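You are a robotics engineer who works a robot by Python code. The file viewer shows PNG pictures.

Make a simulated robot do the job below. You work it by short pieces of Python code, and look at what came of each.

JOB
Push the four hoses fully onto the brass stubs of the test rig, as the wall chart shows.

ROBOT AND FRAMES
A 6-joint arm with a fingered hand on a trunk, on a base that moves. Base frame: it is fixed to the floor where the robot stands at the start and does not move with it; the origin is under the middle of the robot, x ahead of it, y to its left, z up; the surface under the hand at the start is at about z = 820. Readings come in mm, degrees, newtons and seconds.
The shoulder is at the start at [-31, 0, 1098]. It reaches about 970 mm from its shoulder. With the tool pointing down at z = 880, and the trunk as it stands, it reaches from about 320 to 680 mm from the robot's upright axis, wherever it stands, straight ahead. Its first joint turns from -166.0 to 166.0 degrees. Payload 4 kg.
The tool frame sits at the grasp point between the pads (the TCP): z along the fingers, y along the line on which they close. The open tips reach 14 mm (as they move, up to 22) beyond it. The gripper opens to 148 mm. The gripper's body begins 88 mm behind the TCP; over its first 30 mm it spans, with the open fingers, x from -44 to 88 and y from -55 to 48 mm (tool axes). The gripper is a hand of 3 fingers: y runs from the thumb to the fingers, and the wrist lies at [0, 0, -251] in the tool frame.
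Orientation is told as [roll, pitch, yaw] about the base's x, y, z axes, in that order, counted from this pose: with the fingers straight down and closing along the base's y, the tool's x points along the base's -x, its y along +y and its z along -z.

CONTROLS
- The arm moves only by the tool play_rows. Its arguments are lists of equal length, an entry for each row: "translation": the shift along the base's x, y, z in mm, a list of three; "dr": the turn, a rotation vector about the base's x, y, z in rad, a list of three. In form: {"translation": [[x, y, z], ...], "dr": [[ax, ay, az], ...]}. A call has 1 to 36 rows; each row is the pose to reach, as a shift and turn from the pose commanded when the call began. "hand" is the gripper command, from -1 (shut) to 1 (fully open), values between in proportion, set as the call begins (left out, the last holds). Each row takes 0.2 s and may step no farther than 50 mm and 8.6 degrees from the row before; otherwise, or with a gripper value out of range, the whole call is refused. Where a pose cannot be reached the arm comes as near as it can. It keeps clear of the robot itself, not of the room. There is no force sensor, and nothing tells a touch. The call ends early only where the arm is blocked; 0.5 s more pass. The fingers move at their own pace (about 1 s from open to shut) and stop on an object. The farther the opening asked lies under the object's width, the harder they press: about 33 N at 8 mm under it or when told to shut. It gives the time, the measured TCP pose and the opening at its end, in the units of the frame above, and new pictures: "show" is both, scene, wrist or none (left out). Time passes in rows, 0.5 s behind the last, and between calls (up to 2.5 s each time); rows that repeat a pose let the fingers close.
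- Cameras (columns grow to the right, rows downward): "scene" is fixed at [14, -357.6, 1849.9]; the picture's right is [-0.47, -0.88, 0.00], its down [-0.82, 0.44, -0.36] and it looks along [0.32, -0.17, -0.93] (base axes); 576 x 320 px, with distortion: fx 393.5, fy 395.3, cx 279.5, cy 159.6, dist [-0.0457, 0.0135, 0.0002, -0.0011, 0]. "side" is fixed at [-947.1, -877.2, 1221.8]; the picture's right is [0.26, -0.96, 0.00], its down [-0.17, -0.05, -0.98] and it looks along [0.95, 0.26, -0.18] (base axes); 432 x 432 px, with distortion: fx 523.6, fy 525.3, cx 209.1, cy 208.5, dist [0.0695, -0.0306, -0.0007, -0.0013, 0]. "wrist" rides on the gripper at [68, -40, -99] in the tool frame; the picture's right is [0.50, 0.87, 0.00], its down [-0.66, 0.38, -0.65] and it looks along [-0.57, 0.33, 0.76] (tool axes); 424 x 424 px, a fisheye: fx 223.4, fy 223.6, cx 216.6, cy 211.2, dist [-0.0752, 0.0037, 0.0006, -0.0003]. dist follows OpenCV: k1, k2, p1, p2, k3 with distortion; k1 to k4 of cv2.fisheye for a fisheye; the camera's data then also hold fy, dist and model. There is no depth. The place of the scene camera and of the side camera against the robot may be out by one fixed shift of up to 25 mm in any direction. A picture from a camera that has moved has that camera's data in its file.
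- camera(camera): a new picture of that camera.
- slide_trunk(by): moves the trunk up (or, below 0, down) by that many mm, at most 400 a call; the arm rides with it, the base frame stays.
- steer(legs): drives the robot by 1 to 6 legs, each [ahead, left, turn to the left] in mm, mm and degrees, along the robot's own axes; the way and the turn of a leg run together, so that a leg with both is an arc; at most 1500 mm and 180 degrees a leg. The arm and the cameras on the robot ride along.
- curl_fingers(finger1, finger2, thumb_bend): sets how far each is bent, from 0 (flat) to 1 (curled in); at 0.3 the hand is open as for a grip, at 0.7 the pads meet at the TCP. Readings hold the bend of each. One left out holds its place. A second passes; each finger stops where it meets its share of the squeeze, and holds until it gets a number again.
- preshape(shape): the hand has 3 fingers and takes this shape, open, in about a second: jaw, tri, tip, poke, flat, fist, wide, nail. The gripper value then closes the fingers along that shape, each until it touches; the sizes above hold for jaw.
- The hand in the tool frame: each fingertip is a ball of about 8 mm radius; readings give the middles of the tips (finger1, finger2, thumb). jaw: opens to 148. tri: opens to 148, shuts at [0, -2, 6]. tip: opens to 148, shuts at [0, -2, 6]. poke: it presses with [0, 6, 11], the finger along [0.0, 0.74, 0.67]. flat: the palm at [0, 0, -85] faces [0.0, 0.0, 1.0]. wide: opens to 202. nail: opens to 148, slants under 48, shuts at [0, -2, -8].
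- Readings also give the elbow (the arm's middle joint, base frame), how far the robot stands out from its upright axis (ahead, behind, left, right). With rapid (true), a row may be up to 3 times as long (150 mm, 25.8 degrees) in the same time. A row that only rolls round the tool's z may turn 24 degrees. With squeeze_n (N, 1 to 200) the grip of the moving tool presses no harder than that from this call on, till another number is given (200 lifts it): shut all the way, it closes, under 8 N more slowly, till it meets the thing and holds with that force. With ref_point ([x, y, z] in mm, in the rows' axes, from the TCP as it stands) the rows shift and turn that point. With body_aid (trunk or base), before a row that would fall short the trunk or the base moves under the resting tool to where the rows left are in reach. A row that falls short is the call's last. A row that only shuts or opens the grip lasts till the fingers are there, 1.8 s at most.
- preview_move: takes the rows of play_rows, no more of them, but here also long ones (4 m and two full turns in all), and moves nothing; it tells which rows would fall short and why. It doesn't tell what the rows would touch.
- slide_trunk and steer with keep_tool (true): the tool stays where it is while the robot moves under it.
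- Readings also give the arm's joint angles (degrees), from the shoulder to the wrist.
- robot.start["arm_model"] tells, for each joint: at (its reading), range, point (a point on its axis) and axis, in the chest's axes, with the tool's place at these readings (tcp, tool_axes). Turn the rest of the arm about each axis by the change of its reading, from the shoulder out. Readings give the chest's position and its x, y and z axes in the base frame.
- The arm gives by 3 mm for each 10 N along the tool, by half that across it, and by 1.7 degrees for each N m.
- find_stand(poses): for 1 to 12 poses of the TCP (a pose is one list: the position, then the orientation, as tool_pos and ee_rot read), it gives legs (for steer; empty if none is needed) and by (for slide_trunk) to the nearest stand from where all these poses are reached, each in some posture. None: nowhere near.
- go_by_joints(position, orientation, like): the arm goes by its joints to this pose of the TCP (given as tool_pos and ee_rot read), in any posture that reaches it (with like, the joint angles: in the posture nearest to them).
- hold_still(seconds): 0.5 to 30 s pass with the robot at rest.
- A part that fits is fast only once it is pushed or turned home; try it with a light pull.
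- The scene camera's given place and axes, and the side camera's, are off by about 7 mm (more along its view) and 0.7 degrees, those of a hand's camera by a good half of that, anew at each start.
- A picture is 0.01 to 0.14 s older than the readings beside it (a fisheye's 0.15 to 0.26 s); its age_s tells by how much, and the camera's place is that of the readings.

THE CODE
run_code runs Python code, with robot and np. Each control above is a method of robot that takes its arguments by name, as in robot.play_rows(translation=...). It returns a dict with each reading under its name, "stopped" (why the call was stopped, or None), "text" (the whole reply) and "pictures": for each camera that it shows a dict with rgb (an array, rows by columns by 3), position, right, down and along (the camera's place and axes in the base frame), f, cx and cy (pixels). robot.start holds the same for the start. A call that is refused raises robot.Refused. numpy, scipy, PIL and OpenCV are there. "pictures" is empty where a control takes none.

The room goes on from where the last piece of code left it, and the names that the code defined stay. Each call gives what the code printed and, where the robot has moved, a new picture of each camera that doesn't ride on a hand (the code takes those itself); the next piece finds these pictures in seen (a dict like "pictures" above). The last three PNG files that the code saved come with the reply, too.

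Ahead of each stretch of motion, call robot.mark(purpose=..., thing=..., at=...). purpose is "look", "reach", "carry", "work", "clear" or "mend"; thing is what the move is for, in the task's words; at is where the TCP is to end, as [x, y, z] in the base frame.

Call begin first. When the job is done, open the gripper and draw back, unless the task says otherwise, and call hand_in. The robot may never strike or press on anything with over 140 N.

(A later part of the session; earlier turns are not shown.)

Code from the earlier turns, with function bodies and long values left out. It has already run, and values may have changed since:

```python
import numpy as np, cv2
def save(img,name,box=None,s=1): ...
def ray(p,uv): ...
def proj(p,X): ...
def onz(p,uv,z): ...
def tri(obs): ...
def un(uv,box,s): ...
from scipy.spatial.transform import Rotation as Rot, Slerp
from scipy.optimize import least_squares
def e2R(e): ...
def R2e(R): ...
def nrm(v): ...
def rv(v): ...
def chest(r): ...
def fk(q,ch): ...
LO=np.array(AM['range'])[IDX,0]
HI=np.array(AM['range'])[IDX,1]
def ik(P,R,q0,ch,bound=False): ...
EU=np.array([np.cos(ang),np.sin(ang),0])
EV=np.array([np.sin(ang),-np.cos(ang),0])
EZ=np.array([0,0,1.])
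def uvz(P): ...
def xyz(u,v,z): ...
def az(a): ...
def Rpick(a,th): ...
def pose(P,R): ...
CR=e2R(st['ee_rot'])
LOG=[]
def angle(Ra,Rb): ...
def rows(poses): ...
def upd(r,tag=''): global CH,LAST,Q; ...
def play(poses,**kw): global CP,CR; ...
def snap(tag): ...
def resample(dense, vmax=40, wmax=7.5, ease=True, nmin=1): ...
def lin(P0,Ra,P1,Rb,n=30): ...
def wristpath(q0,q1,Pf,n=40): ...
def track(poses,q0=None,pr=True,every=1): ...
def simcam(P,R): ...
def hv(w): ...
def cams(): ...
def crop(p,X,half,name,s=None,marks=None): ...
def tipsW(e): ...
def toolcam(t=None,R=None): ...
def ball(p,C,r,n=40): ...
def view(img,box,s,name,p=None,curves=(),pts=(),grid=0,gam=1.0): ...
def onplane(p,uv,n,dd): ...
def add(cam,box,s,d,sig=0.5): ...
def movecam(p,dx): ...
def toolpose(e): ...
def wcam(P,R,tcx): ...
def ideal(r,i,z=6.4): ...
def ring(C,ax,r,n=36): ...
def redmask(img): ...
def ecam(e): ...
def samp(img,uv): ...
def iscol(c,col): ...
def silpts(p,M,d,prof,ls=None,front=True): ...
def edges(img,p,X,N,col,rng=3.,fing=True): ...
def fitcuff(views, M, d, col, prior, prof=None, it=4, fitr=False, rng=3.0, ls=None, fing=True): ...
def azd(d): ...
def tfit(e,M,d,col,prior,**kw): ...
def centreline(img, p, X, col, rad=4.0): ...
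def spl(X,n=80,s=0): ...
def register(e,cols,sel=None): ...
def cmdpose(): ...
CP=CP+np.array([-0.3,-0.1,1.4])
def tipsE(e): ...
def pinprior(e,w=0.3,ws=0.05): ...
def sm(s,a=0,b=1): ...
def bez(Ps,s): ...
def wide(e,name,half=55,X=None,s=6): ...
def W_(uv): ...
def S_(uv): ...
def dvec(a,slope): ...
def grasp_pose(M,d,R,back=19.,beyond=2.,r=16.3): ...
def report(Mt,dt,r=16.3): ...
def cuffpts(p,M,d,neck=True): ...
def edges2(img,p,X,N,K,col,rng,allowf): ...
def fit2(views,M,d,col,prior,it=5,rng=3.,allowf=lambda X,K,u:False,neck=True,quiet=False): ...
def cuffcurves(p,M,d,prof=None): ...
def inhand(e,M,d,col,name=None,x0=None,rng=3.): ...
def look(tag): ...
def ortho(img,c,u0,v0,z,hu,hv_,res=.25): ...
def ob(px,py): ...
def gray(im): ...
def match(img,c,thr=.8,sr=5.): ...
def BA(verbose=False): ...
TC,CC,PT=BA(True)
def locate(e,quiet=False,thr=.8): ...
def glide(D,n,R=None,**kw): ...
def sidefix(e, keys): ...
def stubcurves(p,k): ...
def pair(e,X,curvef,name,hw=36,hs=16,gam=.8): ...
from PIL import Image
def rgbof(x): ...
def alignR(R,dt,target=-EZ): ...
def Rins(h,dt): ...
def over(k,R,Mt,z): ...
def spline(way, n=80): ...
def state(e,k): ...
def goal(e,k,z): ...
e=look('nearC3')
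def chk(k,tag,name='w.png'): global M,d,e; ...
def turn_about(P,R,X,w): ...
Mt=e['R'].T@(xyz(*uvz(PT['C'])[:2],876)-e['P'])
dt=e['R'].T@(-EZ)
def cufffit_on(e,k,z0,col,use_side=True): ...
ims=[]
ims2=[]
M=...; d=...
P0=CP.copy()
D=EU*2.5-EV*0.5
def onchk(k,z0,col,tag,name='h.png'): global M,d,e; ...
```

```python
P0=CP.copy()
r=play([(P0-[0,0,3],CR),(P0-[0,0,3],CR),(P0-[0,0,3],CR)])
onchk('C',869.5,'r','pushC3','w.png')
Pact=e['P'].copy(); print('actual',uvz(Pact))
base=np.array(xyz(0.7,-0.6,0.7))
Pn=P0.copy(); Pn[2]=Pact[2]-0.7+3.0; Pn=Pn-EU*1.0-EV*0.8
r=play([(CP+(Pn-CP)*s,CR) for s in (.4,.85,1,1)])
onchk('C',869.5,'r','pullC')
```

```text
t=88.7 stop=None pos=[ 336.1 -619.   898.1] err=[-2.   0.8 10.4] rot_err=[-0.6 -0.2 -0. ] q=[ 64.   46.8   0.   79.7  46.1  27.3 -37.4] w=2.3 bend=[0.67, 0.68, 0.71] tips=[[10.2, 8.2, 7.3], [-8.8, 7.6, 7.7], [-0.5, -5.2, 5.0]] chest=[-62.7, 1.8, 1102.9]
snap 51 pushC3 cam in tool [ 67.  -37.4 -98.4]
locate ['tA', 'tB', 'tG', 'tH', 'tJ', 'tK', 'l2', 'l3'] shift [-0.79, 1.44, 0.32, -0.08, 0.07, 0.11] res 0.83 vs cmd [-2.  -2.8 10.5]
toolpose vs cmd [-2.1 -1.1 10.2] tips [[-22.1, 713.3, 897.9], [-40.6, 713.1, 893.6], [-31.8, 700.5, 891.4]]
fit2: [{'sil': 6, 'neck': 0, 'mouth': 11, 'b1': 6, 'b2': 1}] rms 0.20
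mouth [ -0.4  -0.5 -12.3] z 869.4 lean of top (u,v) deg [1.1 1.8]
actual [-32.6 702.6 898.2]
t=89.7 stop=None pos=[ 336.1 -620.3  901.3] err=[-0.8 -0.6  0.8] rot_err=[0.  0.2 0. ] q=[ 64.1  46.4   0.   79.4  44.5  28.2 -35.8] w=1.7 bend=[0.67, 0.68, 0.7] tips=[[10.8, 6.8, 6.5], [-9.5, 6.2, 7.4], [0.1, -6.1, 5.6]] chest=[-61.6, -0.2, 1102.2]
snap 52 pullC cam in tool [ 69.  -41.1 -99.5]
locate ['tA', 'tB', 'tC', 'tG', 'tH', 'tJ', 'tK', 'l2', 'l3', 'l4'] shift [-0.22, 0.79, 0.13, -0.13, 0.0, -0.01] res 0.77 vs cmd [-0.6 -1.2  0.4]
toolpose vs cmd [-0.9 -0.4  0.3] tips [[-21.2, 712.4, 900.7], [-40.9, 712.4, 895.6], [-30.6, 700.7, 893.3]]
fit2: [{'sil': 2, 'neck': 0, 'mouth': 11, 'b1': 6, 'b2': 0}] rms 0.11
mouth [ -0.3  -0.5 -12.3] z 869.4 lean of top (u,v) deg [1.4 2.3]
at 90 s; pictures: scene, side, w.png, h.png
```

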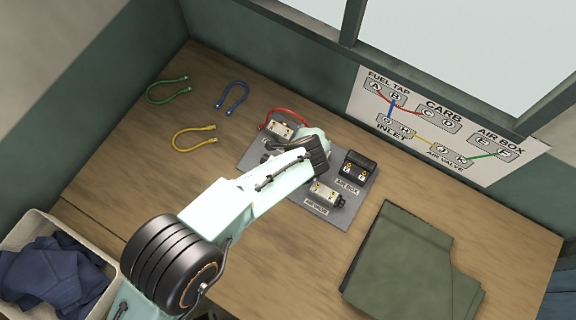

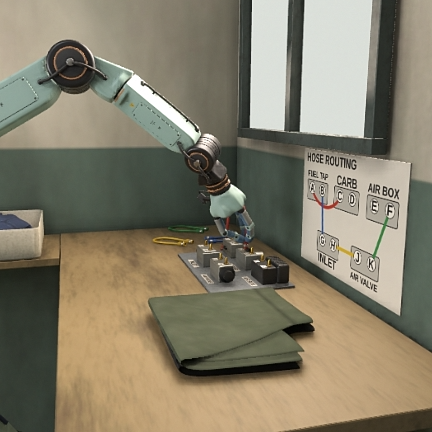

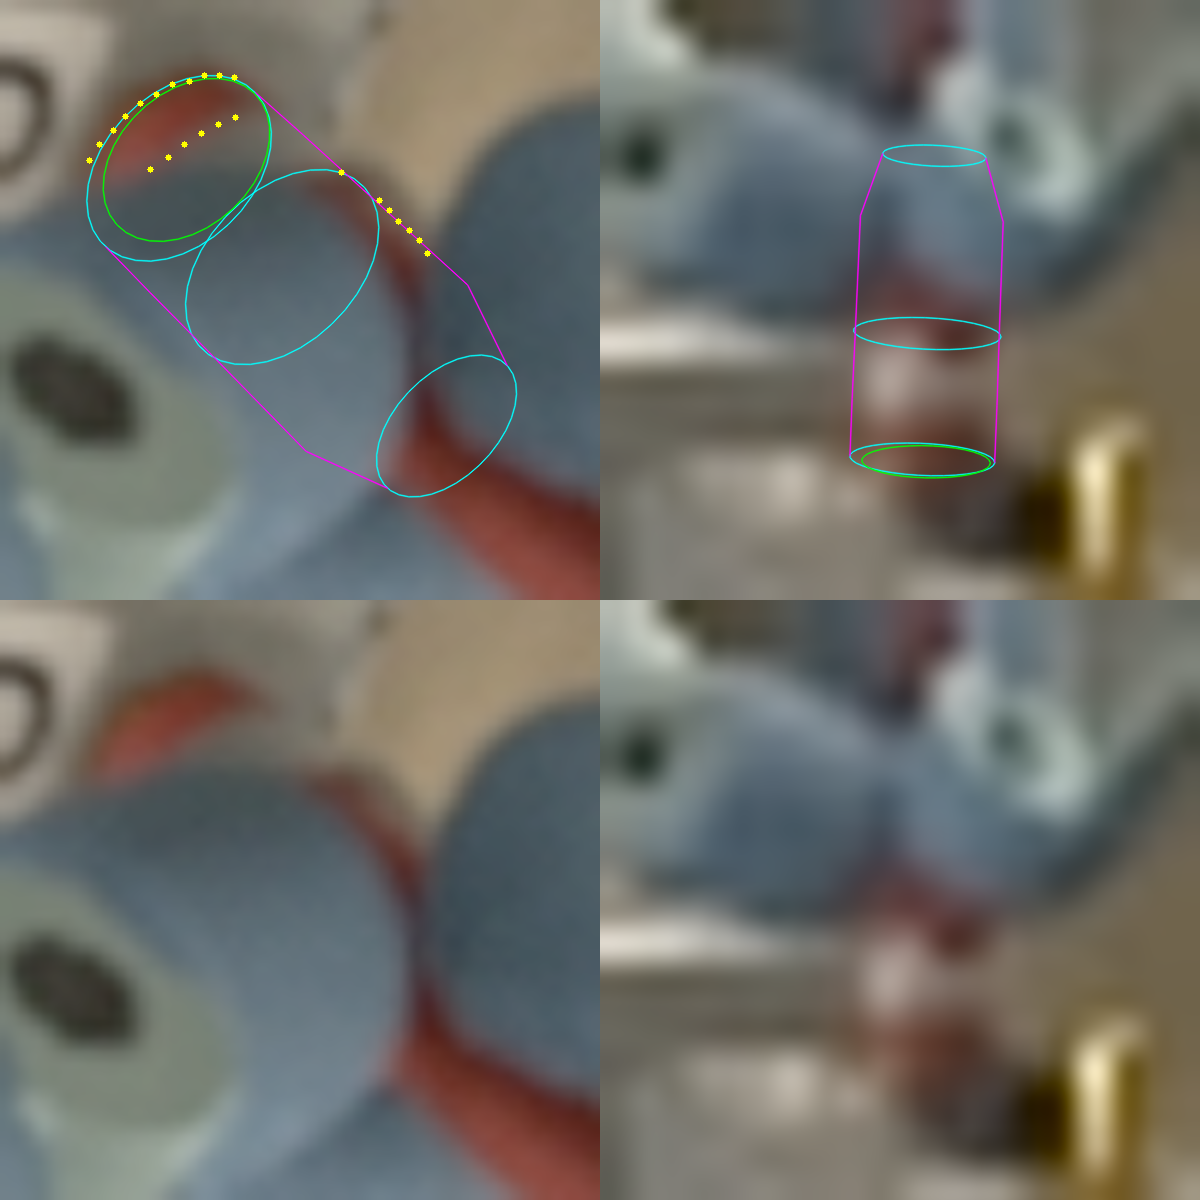

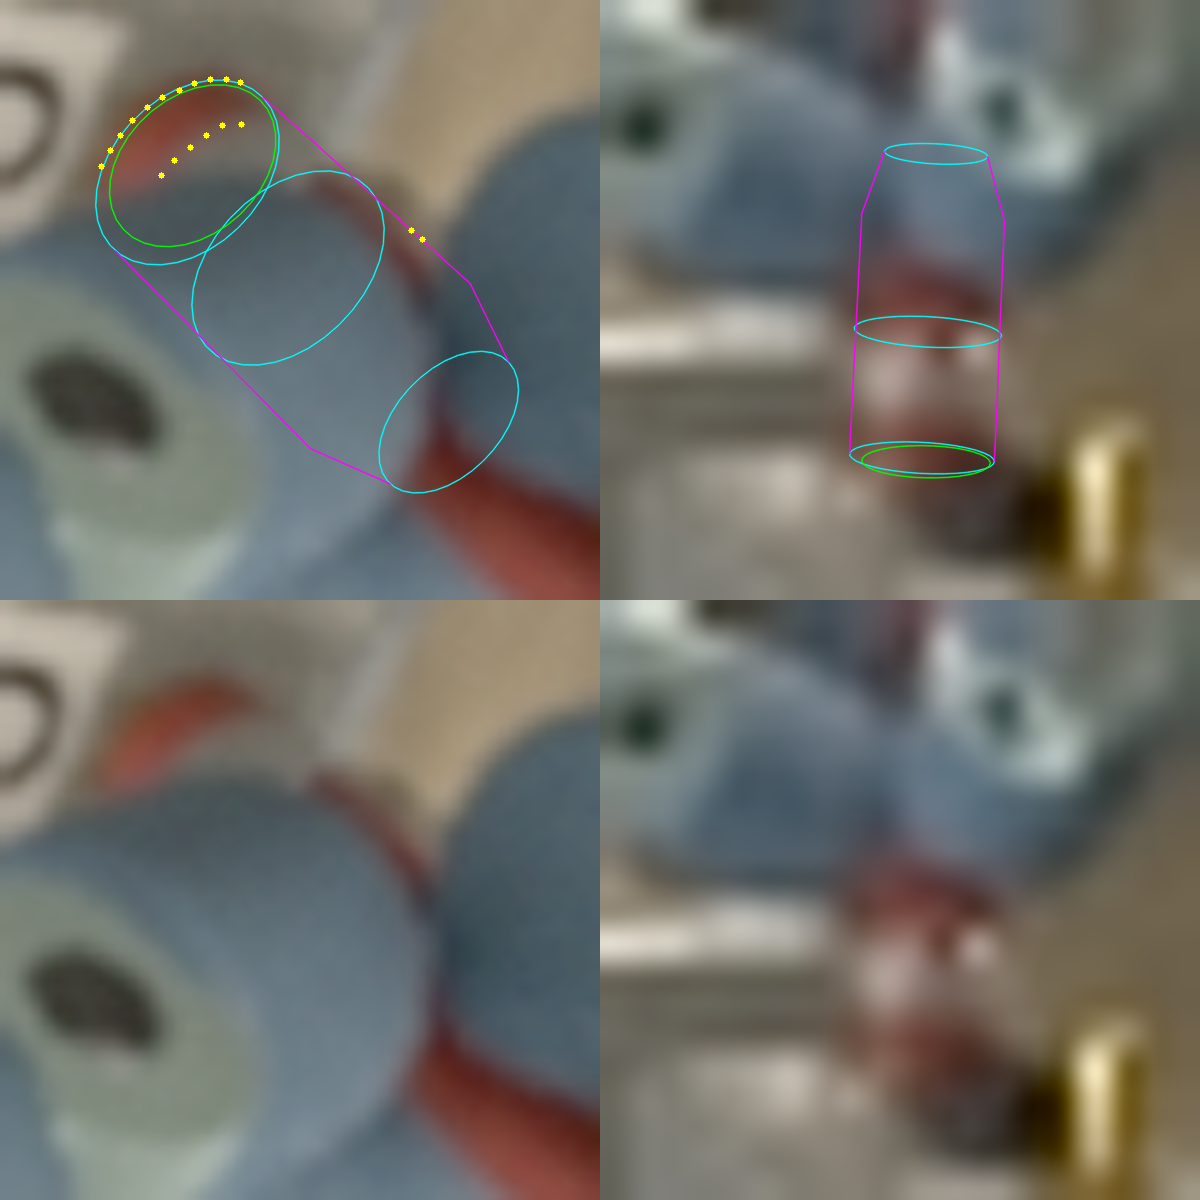

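```python
P0=CP.copy()
r=play([(P0+[0,0,2.5],CR)]*3)
onchk('C',869.5,'r','pullC2')
wide(e,'s.png',half=45,X=xyz(60,690,880),s=7)
Image.fromarray(e['p']['rgb']).resize((1060,1060),Image.LANCZOS).save('w.png')
```

```text
t=90.3 stop=None pos=[ 336.1 -619.2  901.7] err=[-0.8  0.5 -1.3] rot_err=[0.  0.2 0. ] q=[ 64.1  46.3   0.   79.3  44.2  28.4 -35.5] w=1.4 bend=[0.68, 0.68, 0.7] tips=[[11.1, 5.6, 7.0], [-9.5, 6.2, 7.4], [0.4, -7.2, 5.1]] chest=[-61.5, -0.3, 1102.2]
snap 53 pullC2 cam in tool [ 66.8 -38.5 -99.2]
locate ['tA', 'tB', 'tC', 'tG', 'tH', 'tJ', 'tK', 'l2', 'l3', 'l4'] shift [-0.0, 0.98, 0.4, -0.1, 0.0, -0.0] res 0.72 vs cmd [-0.6 -1.  -0.9]
toolpose vs cmd [-1.1 -0.2 -1.3] tips [[-20.7, 711.8, 900.9], [-40.9, 712.6, 896.8], [-30.3, 699.7, 894.4]]
fit2: [{'sil': 2, 'neck': 0, 'mouth': 12, 'b1': 7, 'b2': 0}] rms 0.11
mouth [ -0.5  -0.6 -12.2] z 869.5 lean of top (u,v) deg [2.4 2.6]
S box (232, 88) s 7
D box (182, 191) s 7
at 90 s; pictures: scene, side, h.png, s.png, w.png
```

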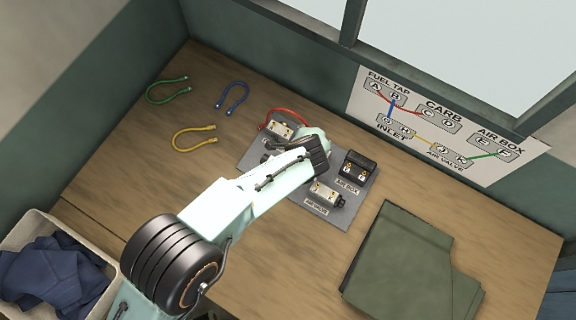

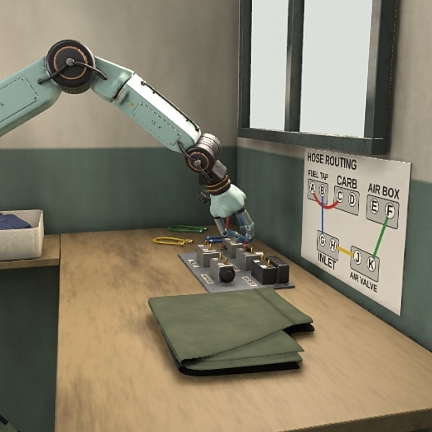

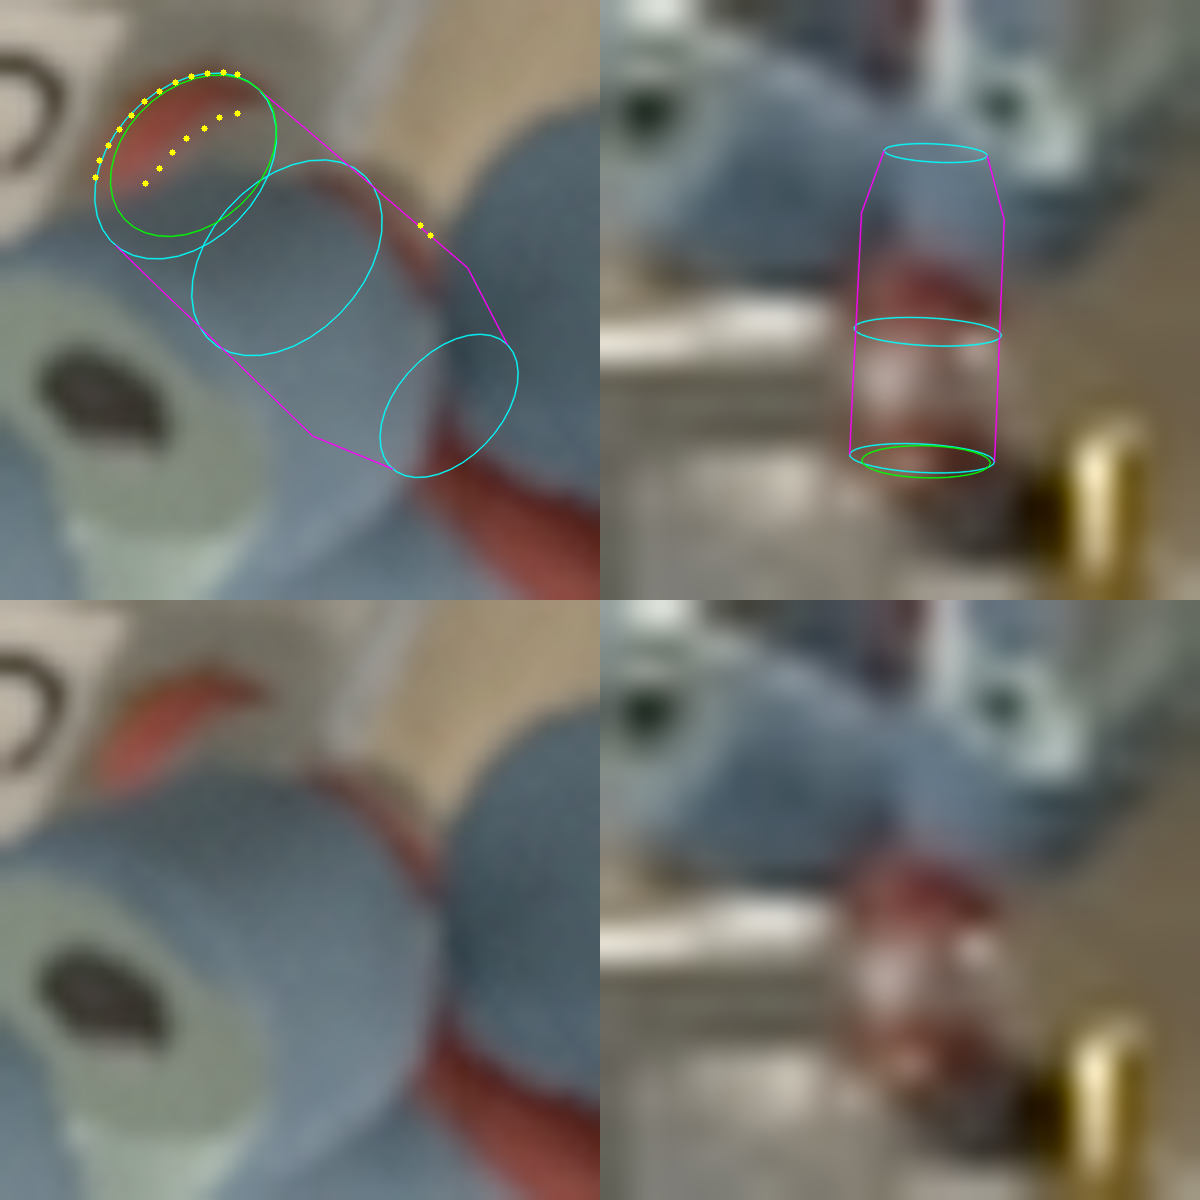

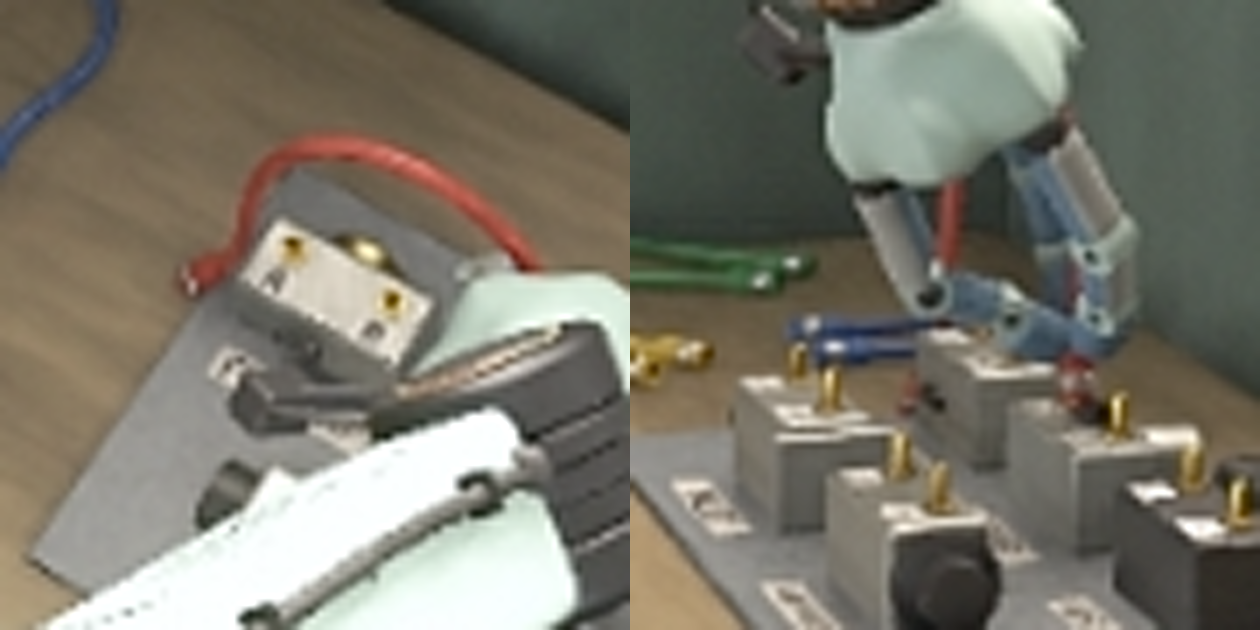

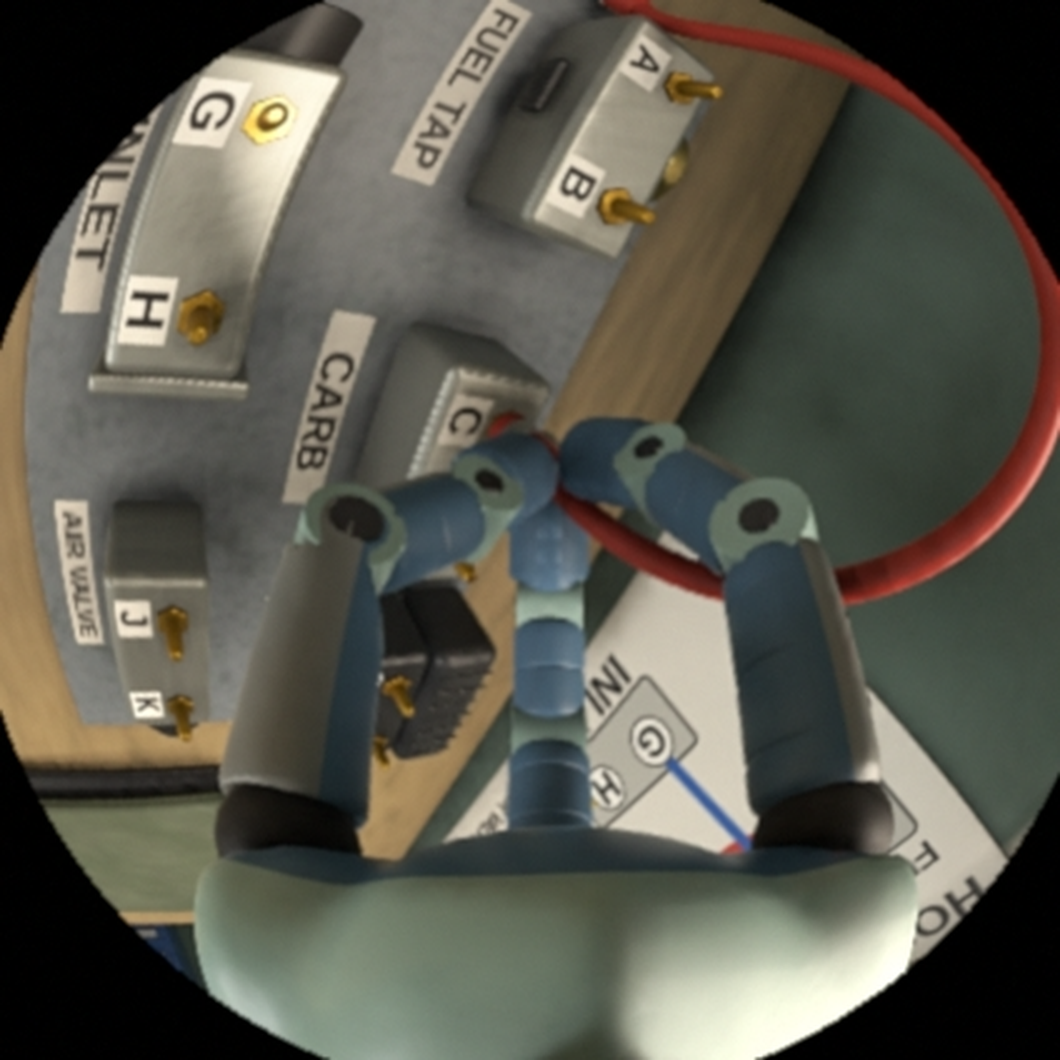

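```python
m_s=un((185,290),(232,88),7); m_d=un((905-630,410),(182,191),7)
X,r_=tri([(CC['S'],m_s),(CC['D'],m_d)]); print('mouth',uvz(X),r_)
n_s=un((228,258),(232,88),7); n_w=np.array([652,10])/2.5-.3
Xn,r_=tri([(CC['S'],n_s),(e['cam'],n_w)]); print('neck',uvz(Xn),r_)
def pr(M,d): return [(M[2]-823)/2.]
M,d,E=fit2([(e['S']['rgb'],CC['S']),(e['D']['rgb'],CC['D']),(LOG[40]['p']['rgb'],LOG[40]['cam'])],X,nrm(X-Xn),'r',pr,rng=2,neck=False)
print(uvz(M),azd(d))
def multi(views,M,d,name,hs=(14,14,24)):
    ims=[]
    for (img,p),h in zip(views,hs):
        u=proj(p,M-12*d); x0=int(np.clip(round(u[0])-h,0,img.shape[1]-2*h)); y0=int(np.clip(round(u[1])-h,0,img.shape[0]-2*h)); s=448//(2*h)
        a=view(img,(x0,y0,x0+2*h,y0+2*h),s,None,p,cuffcurves(p,M,d),gam=.7); b=view(img,(x0,y0,x0+2*h,y0+2*h),s,None,gam=.7)
        ims.append(cv2.resize(np.vstack([a,b]),(448,896))); print('box',(x0,y0),'s',448/(2*h))
    Image.fromarray(np.hstack(ims)).save(name)
multi([(e['S']['rgb'],CC['S']),(e['D']['rgb'],CC['D']),(LOG[40]['p']['rgb'],LOG[40]['cam'])],M,d,'w.png')
```

```text
mouth [124.9 692.3 827.7] [array([ 0.1, -0.1]), array([-0.1,  0. ])]
neck [112.5 703.1 848.6] [array([-0.6,  0.4]), array([1.3, 1.9])]
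fit2: [{'sil': 32, 'neck': 0, 'mouth': 15, 'b1': 0, 'b2': 15}, {'sil': 0, 'neck': 0, 'mouth': 0, 'b1': 0, 'b2': 0}, {'sil': 16, 'neck': 0, 'mouth': 13, 'b1': 0, 'b2': 9}] rms 0.40
[127.4 708.  812.9] -10.478208194773917
box (247, 112) s 16.0
box (211, 236) s 16.0
box (223, 0) s 9.333333333333334
at 90 s; pictures: w.png
```

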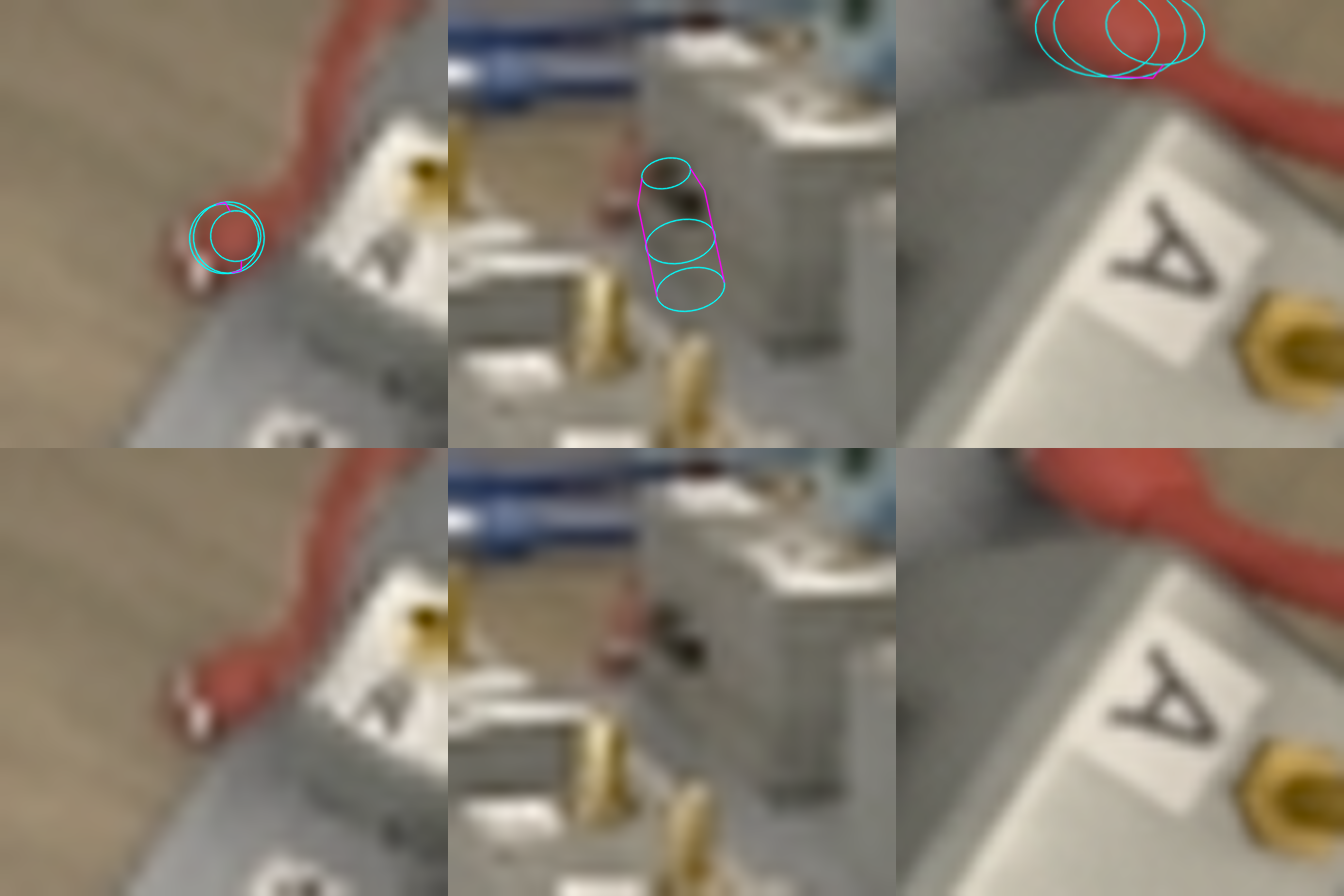

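```python
Rh=Rpick(110,-20); Ph=xyz(128,650,925)
Rm=Slerp([0,1],Rot.from_matrix([CR,Rh]))
robot.mark(purpose='clear',thing='red hose on stub C',at=[float(x) for x in CP-EV*40+EZ*20])
way=[(CP+[0,0,1],CR),(CP-EV*22+EZ*10,CR),(CP-EV*48+EZ*24+EU*20,Rm(.15).as_matrix()),(xyz(60,645,930),Rm(.6).as_matrix()),(Ph,Rh)]
path=[(CP,CR)]+resample(spline(way),vmax=32,wmax=6)+[(Ph,Rh)]
track(path,every=2)
r=play(path[:5],hand=hv(26))
robot.mark(purpose='reach',thing='free end of the red hose',at=[float(x) for x in Ph])
r=play(path[5:])
e=look('red2'); locate(e)
wide(e,'s.png',half=45,X=xyz(70,700,880),s=7)
Image.fromarray(e['p']['rgb']).resize((1060,1060),Image.LANCZOS).save('w.png')
```

```text
0 tcp [-31.6 704.6 903. ] z [ 1.8  4.8 -8.6] q [ 64.   46.1   0.   79.5  44.5  28.3 -35.6] e 0.0 wrist [ -75.6  584.  1118.4] elb [ -24.7  296.4 1307. ]
2 tcp [-29.7 676.5 916.1] z [ 1.7  4.8 -8.6] q [ 64.1  41.2   0.   86.8  46.7  26.6 -38.2] e 0.0 wrist [ -71.8  556.9 1132.4] elb [ -19.6  277.5 1332.6]
4 tcp [ 13.3 648.4 930.6] z [ 1.   4.4 -8.9] q [ 58.2  35.8   0.   91.4  29.8  24.2 -16.4] e 0.0 wrist [ -10.6  538.3 1154.5] elb [  11.2  255.3 1355.3]
6 tcp [ 69.3 645.2 929.5] z [ 0.2  3.9 -9.2] q [50.7 36.4  0.  87.3  8.4 27.9 11.6] e 0.0 wrist [  65.1  546.7 1160. ] elb [  44.   255.2 1348.3]
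8 tcp [118.3 648.9 925.8] z [-0.5  3.5 -9.4] q [44.6 39.7  0.  79.3 -3.5 35.9 28.8] e 0.0 wrist [ 131.2  562.2 1160.7] elb [  71.9  263.6 1328.7]
10 tcp [128. 650. 925.] z [-0.7  3.4 -9.4] q [43.4 40.6  0.  77.3 -5.1 38.  31.4] e 0.0 wrist [ 144.5  565.8 1160.6] elb [  77.6  266.  1323.3]
t=92.4 stop=None pos=[ 348.2 -549.2  931.4] err=[ 1.9 -0.8  0.8] rot_err=[-0.2  0.1 -0.3] q=[ 58.1  36.    0.   91.1  29.2  24.  -15.5] w=26.8 bend=[0.63, 0.63, 0.63] tips=[[18.1, 11.0, 6.3], [-18.7, 10.3, 5.8], [-0.2, -20.9, 5.8]] chest=[-61.3, -0.4, 1102.3]
t=93.7 stop=None pos=[ 446.3 -492.1  924.4] err=[ 1.  -1.6 -0.6] rot_err=[-0.1  0.1  0.1] q=[43.5 40.7  0.  77.1 -5.3 38.  31.4] w=26.8 bend=[0.63, 0.63, 0.63] tips=[[18.1, 11.0, 6.3], [-18.7, 10.3, 5.8], [-0.2, -20.9, 5.8]] chest=[-59.9, -1.1, 1102.1]
snap 54 red2 cam in tool [  68.6  -38.6 -100. ]
locate ['tF', 'l3', 'l4', 'l5', 'l6'] shift [-3.93, -0.71, 0.83, -0.0, -0.01, 0.0] res 0.43 vs cmd [-3.8  1.   0.8]
S box (231, 83) s 7
D box (184, 190) s 7
at 94 s; pictures: scene, side, s.png, w.png
```

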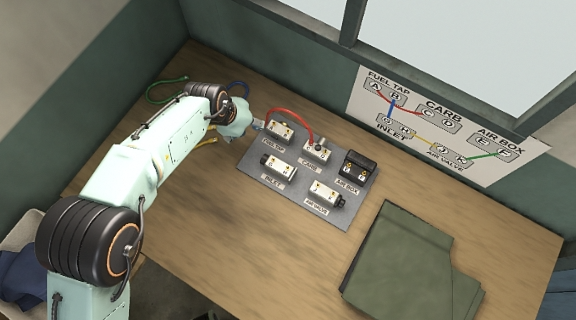

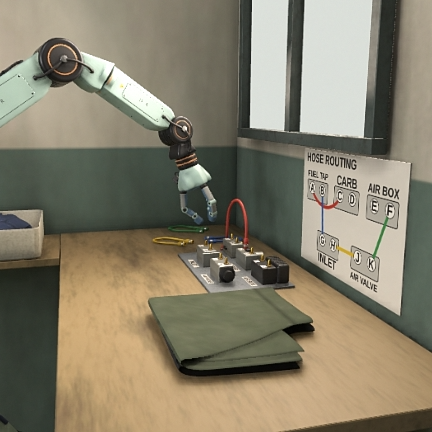

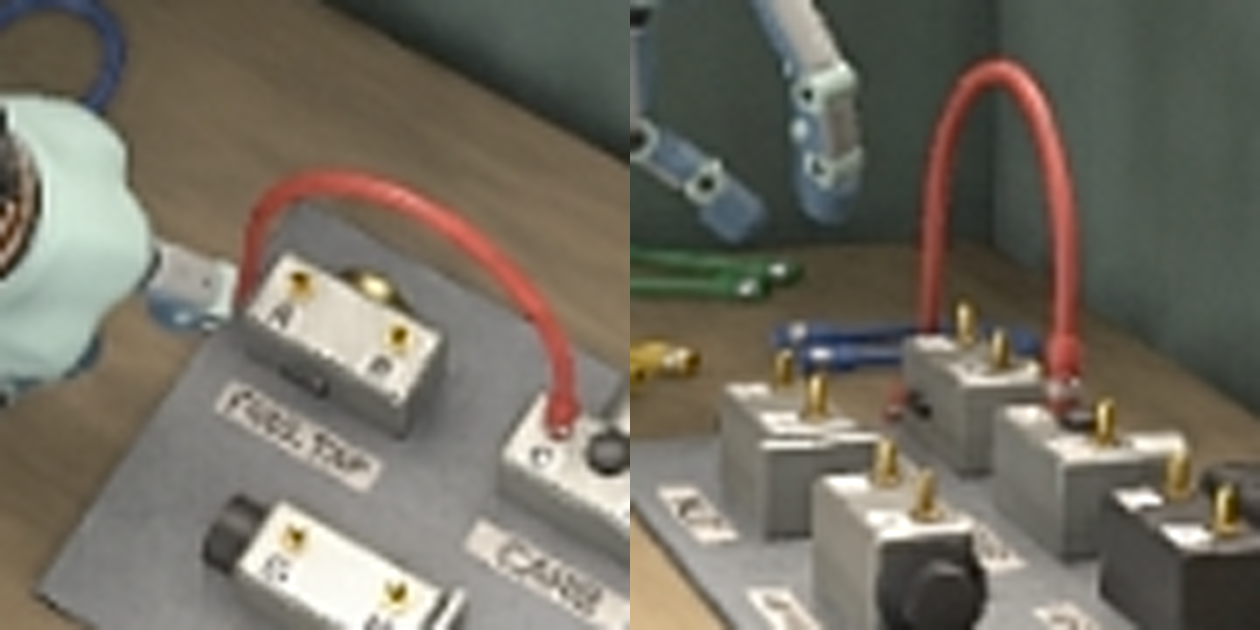

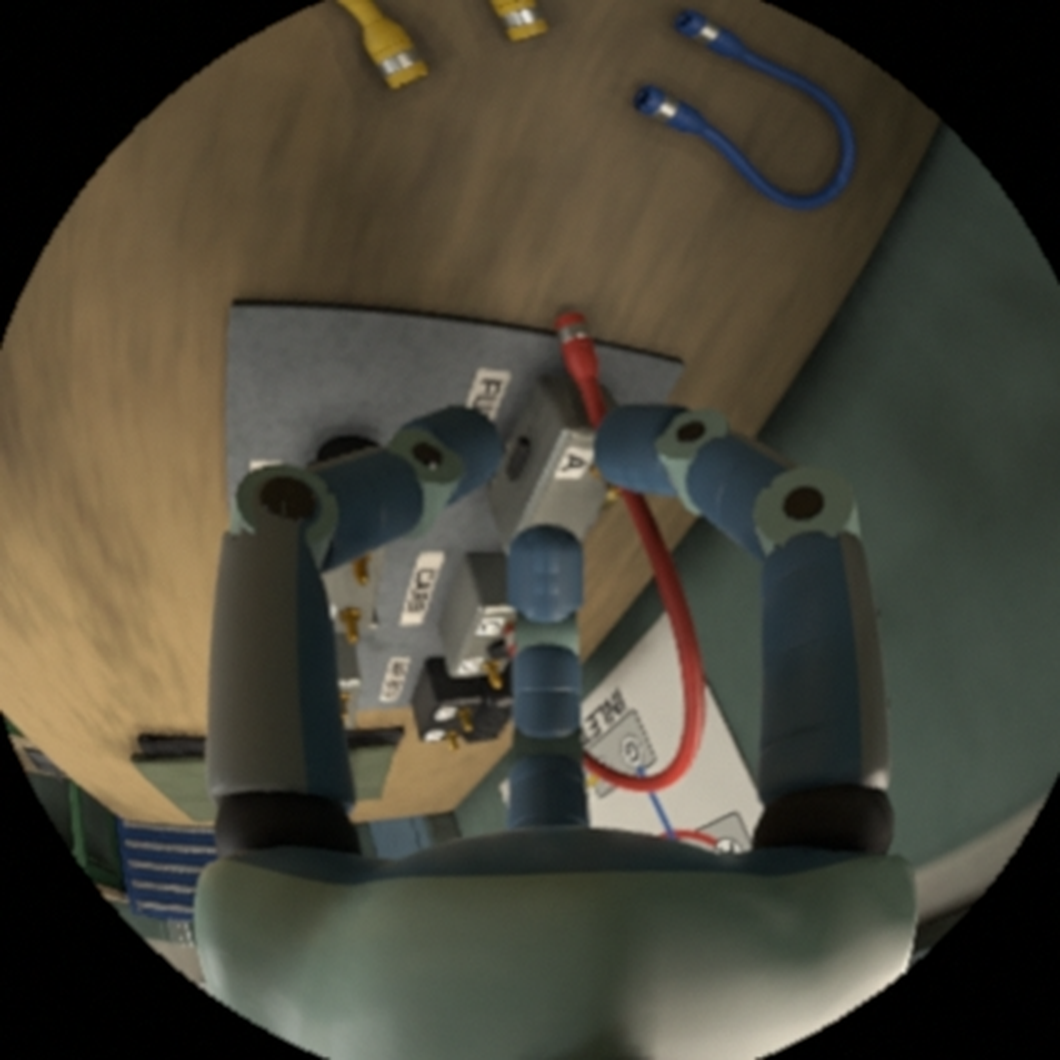

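```python
from scipy.interpolate import CubicSpline
def curve(Cp,n=70):
    Cp=np.array(Cp); s=np.r_[0,np.cumsum(np.linalg.norm(np.diff(Cp,axis=0),axis=1))]
    return CubicSpline(s,Cp,bc_type='natural')(np.linspace(0,s[-1],n))
def fithose(views,Cp,col,fix=(),it=4,wprior=.05):
    Cp=np.array(Cp,float); C0=Cp.copy()
    for k in range(it):
        X=curve(Cp); obs=[]
        for img,p in views:
            u=proj(p,X); T=np.gradient(u,axis=0); n=np.c_[-T[:,1],T[:,0]]; n/=np.linalg.norm(n,axis=1,keepdims=True)
            obs.append([(i,q,n[i]) for i,q,w in centreline(img,p,X,col) if 2.2<w<7.5])
        def f(x):
            C=x.reshape(-1,3); X=curve(C); r=[]
            for (img,p),o in zip(views,obs):
                u=proj(p,X); r+=[((u[i]-q)@n)/.4 for i,q,n in o]
            W=np.full(len(C),wprior); W[list(fix)]=2
            return np.r_[r,((C-C0)*W[:,None]).ravel(),(np.diff(X,3,axis=0)*4).ravel()]
        s=least_squares(f,Cp.ravel(),loss='soft_l1'); Cp=s.x.reshape(-1,3)
    n=sum(map(len,obs)); X=curve(Cp)
    print('hose fit',[len(o) for o in obs],'rms %.2f'%(.4*np.sqrt(np.mean(s.fun[:n]**2))),'length %.0f'%np.linalg.norm(np.diff(X,axis=0),axis=1).sum())
    return Cp,X
def views3(e): return [(e['S']['rgb'],CC['S']),(e['D']['rgb'],CC['D']),(e['p']['rgb'],e['cam'])]
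def showhose(e,X,name,extra=lambda p:[]):
    ims=[]
    for img,p in views3(e):
        u=proj(p,X); lo=u.min(0); hi=u.max(0); c=(lo+hi)/2; h=int(min(max(hi-lo)/2+14,min(img.shape[:2])/2-1))
        x0=int(np.clip(c[0]-h,0,img.shape[1]-2*h)); y0=int(np.clip(c[1]-h,0,img.shape[0]-2*h)); s=max(1,int(round(600/(2*h))))
        ims.append(cv2.resize(view(img,(x0,y0,x0+2*h,y0+2*h),s,None,p,[(X,2)]+extra(p),gam=.75),(600,600))); print('box',(x0,y0),'s %.2f'%(600/(2*h)))
    Image.fromarray(np.hstack(ims)).save(name)
wp=lambda x,y:np.array([x,y])/2.5-.3
Xm,r_=tri([(e['cam'],wp(570,320)),(CC['D'],un((895-630,408),(184,190),7))]); print(uvz(Xm),r_)
Xt,r_=tri([(e['cam'],wp(665,780)),(CC['D'],un((995-630,68),(184,190),7))]); print(uvz(Xt),r_)
Cp=[xyz(-30.5,710.4,896),xyz(-27,712,935),xyz(-5,714,975),xyz(35,715,988),xyz(75,714,965),xyz(100,710,915),xyz(110,705,875),xyz(114,701,849)]
Cp,X=fithose(views3(e),Cp,'r',fix=[0]); print(np.array([uvz(c) for c in Cp]))
showhose(e,X,'w.png')
```

```text
[128.1 694.  829.8] [array([1.4, 0.8]), array([-0.4,  0.3])]
[ 46.7 708.8 983.1] [array([0.2, 0.2]), array([-0. ,  0.1])]
hose fit [65, 69, 40] rms 0.24 length 299
[[-30.5 710.3 896. ]
 [-19.3 712.4 947.7]
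 [ -2.  714.5 963.8]
 [ 40.3 714.2 983.1]
 [ 83.1 706.  967.9]
 [100.5 701.7 913.9]
 [103.1 702.4 872.3]
 [108.4 701.8 845.8]]
box (250, 87) s 8.11
box (199, 185) s 8.33
box (152, 141) s 3.23
at 94 s; pictures: w.png
```

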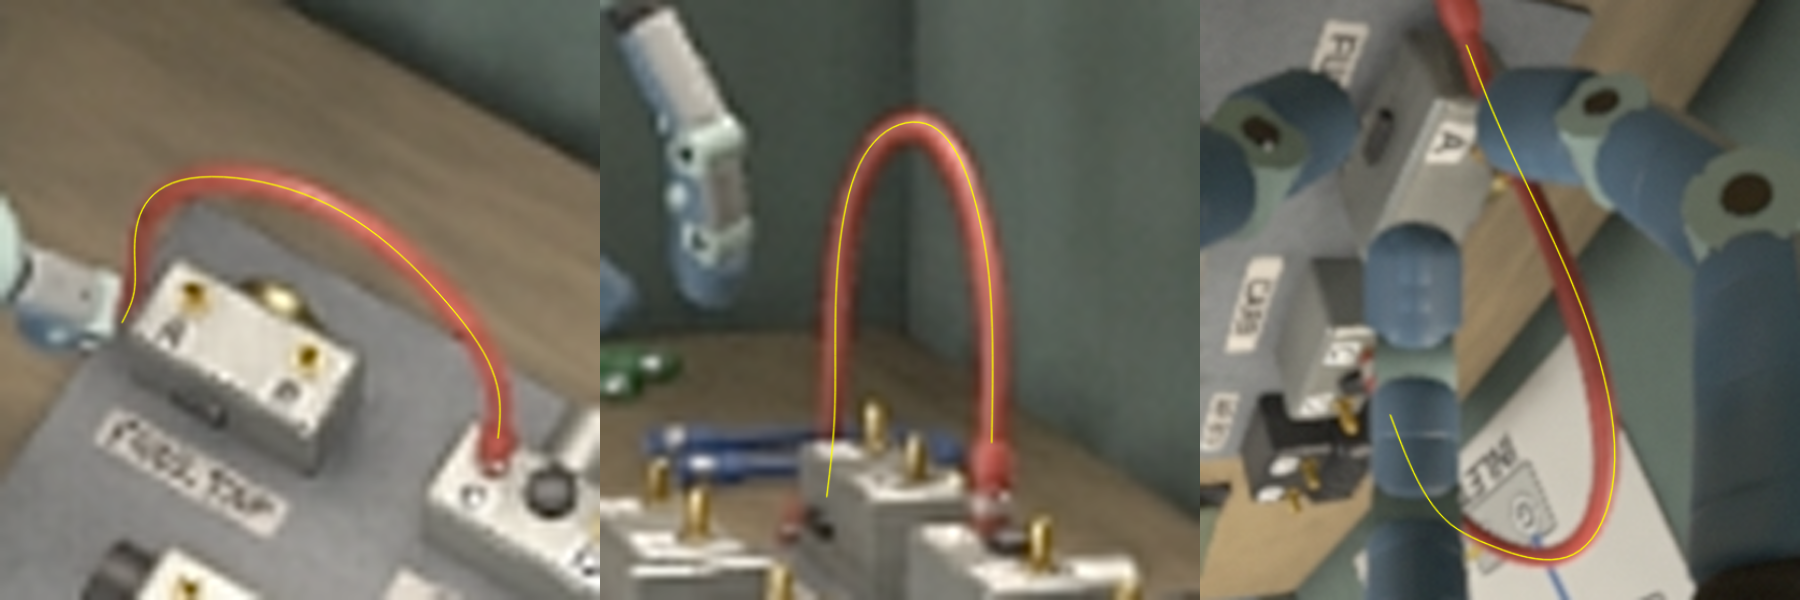

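```python
def Rtilt(h,taz,t):
    # heading h (thumb side), wrist leaning t degrees toward azimuth taz
    return rv(np.cross(EZ,az(taz))*np.radians(t))@Rpick(h,0)
RING=np.array([0,2.5,6.5])
RA=Rtilt(42,75,20); print(uvz(RA[:,2]*10),LO,HI)
Hg=X[np.argmin(abs(X[:,2]-885)+1e3*(X@EU<50))]; print(uvz(Hg))
Pg=Hg-RA@RING; Ppre=Pg+EU*34+EZ*3
Rm=Slerp([0,1],Rot.from_matrix([CR,RA]))
way=[(CP,CR),(xyz(158,668,915),Rm(.5).as_matrix()),(xyz(160,692,899),Rm(.9).as_matrix()),(Ppre,RA)]
path=resample(spline(way),vmax=25,wmax=8.2)+[(Ppre,RA)]
print(len(path)); track(path+[(Pg,RA),(xyz(84,710,960),RA),(xyz(84,710,895),RA)],every=2);
```

```text
[-2.5  2.4 -9.4] [-164.  -84.    2. -164. -115. -172.] [164. 118. 147. 164. 115. 172.]
[101.9 702.3 883.5]
12
0 tcp [130.7 651.1 924.4] z [-0.7  3.4 -9.4] q [43.  40.7  0.  77.1 -6.  38.2 35. ] e 0.0 wrist [ 149.3  566.8 1159.8] elb [  80.4  267.4 1322.4]
2 tcp [143.8 657.  921.4] z [-1.2  3.3 -9.4] q [ 41.1  42.9   0.   73.1 -10.3  41.4  52.6] e 0.0 wrist [ 172.8  573.6 1156. ] elb [  90.8  272.8 1310. ]
4 tcp [156.  665.7 916.4] z [-1.6  3.2 -9.3] q [ 39.3  46.3   0.   66.9 -13.4  46.4  70.5] e 0.0 wrist [ 196.4  585.9 1150.7] elb [ 101.2  282.1 1290.3]
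6 tcp [163.  678.8 908.1] z [-2.   2.9 -9.3] q [ 38.4  51.3   0.   58.  -14.6  52.7  86. ] e 0.0 wrist [ 213.6  605.5 1142.5] elb [ 108.5  296.1 1261.1]
8 tcp [160.3 691.7 899.2] z [-2.3  2.6 -9.4] q [ 38.6  56.8   0.   48.2 -14.6  59.5  99.4] e 0.0 wrist [ 219.   627.3 1134.3] elb [ 109.7  310.9 1228.1]
10 tcp [139.9 700.4 891.9] z [-2.5  2.4 -9.4] q [ 40.3  59.3   0.   44.7 -14.1  61.5 104.4] e 0.0 wrist [ 201.7  640.9 1127.5] elb [ 100.7  319.7 1214.1]
12 tcp [105.9 700.4 888.9] z [-2.5  2.4 -9.4] q [ 43.   57.1   0.   50.2 -13.9  57.6 102.4] e 0.0 wrist [ 167.7  640.9 1124.5] elb [  85.6  319.6 1228.9]
14 tcp [ 84. 710. 895.] z [-2.5  2.4 -9.4] q [ 45.   57.7   0.   48.4 -13.1  58.3  99.8] e 0.0 wrist [ 145.8  650.5 1130.6] elb [  74.1  324.2 1226.5]
at 94 s; pictures: none, as the robot has not moved
```

```python
robot.mark(purpose='reach',thing='free end of the red hose',at=[float(x) for x in Pg])
r=play(path,hand=hv(24))
e=look('red2pre'); locate(e)
Cp,X=fithose(views3(e),Cp,'r',fix=[0]); print(np.array([uvz(c) for c in Cp]))
showhose(e,X,'h.png')
Image.fromarray(e['p']['rgb']).resize((1060,1060),Image.LANCZOS).save('w.png')
```

```text
t=96.4 stop=None pos=[ 481.6 -528.2  891.7] err=[ 0.1 -0.7 -0.2] rot_err=[0.3 0.2 0.2] q=[ 40.4  59.9   0.   43.6 -13.9  62.1 104. ] w=24.7 bend=[0.64, 0.64, 0.64] tips=[[16.8, 10.0, 5.6], [-16.9, 10.4, 5.0], [-0.5, -19.9, 6.7]] chest=[-60.1, -1.2, 1102.1]
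snap 55 red2pre cam in tool [ 68.4 -39.  -99.4]
locate [] shift [0.0, 0.0, 0.0, 0.0, 0.0, 0.0] res None vs cmd [-0.6  1.  -0.5]
hose fit [61, 44, 24] rms 0.48 length 283
[[-30.5 710.3 896. ]
 [-14.2 713.7 952.9]
 [  3.7 717.  961.6]
 [ 44.9 714.3 981.5]
 [ 78.7 708.2 967.8]
 [ 98.6 703.9 917.6]
 [106.7 703.3 869.7]
 [109.1 700.7 856.5]]
box (250, 87) s 8.11
box (201, 186) s 8.82
box (215, 169) s 3.75
at 96 s; pictures: scene, side, h.png, w.png
```

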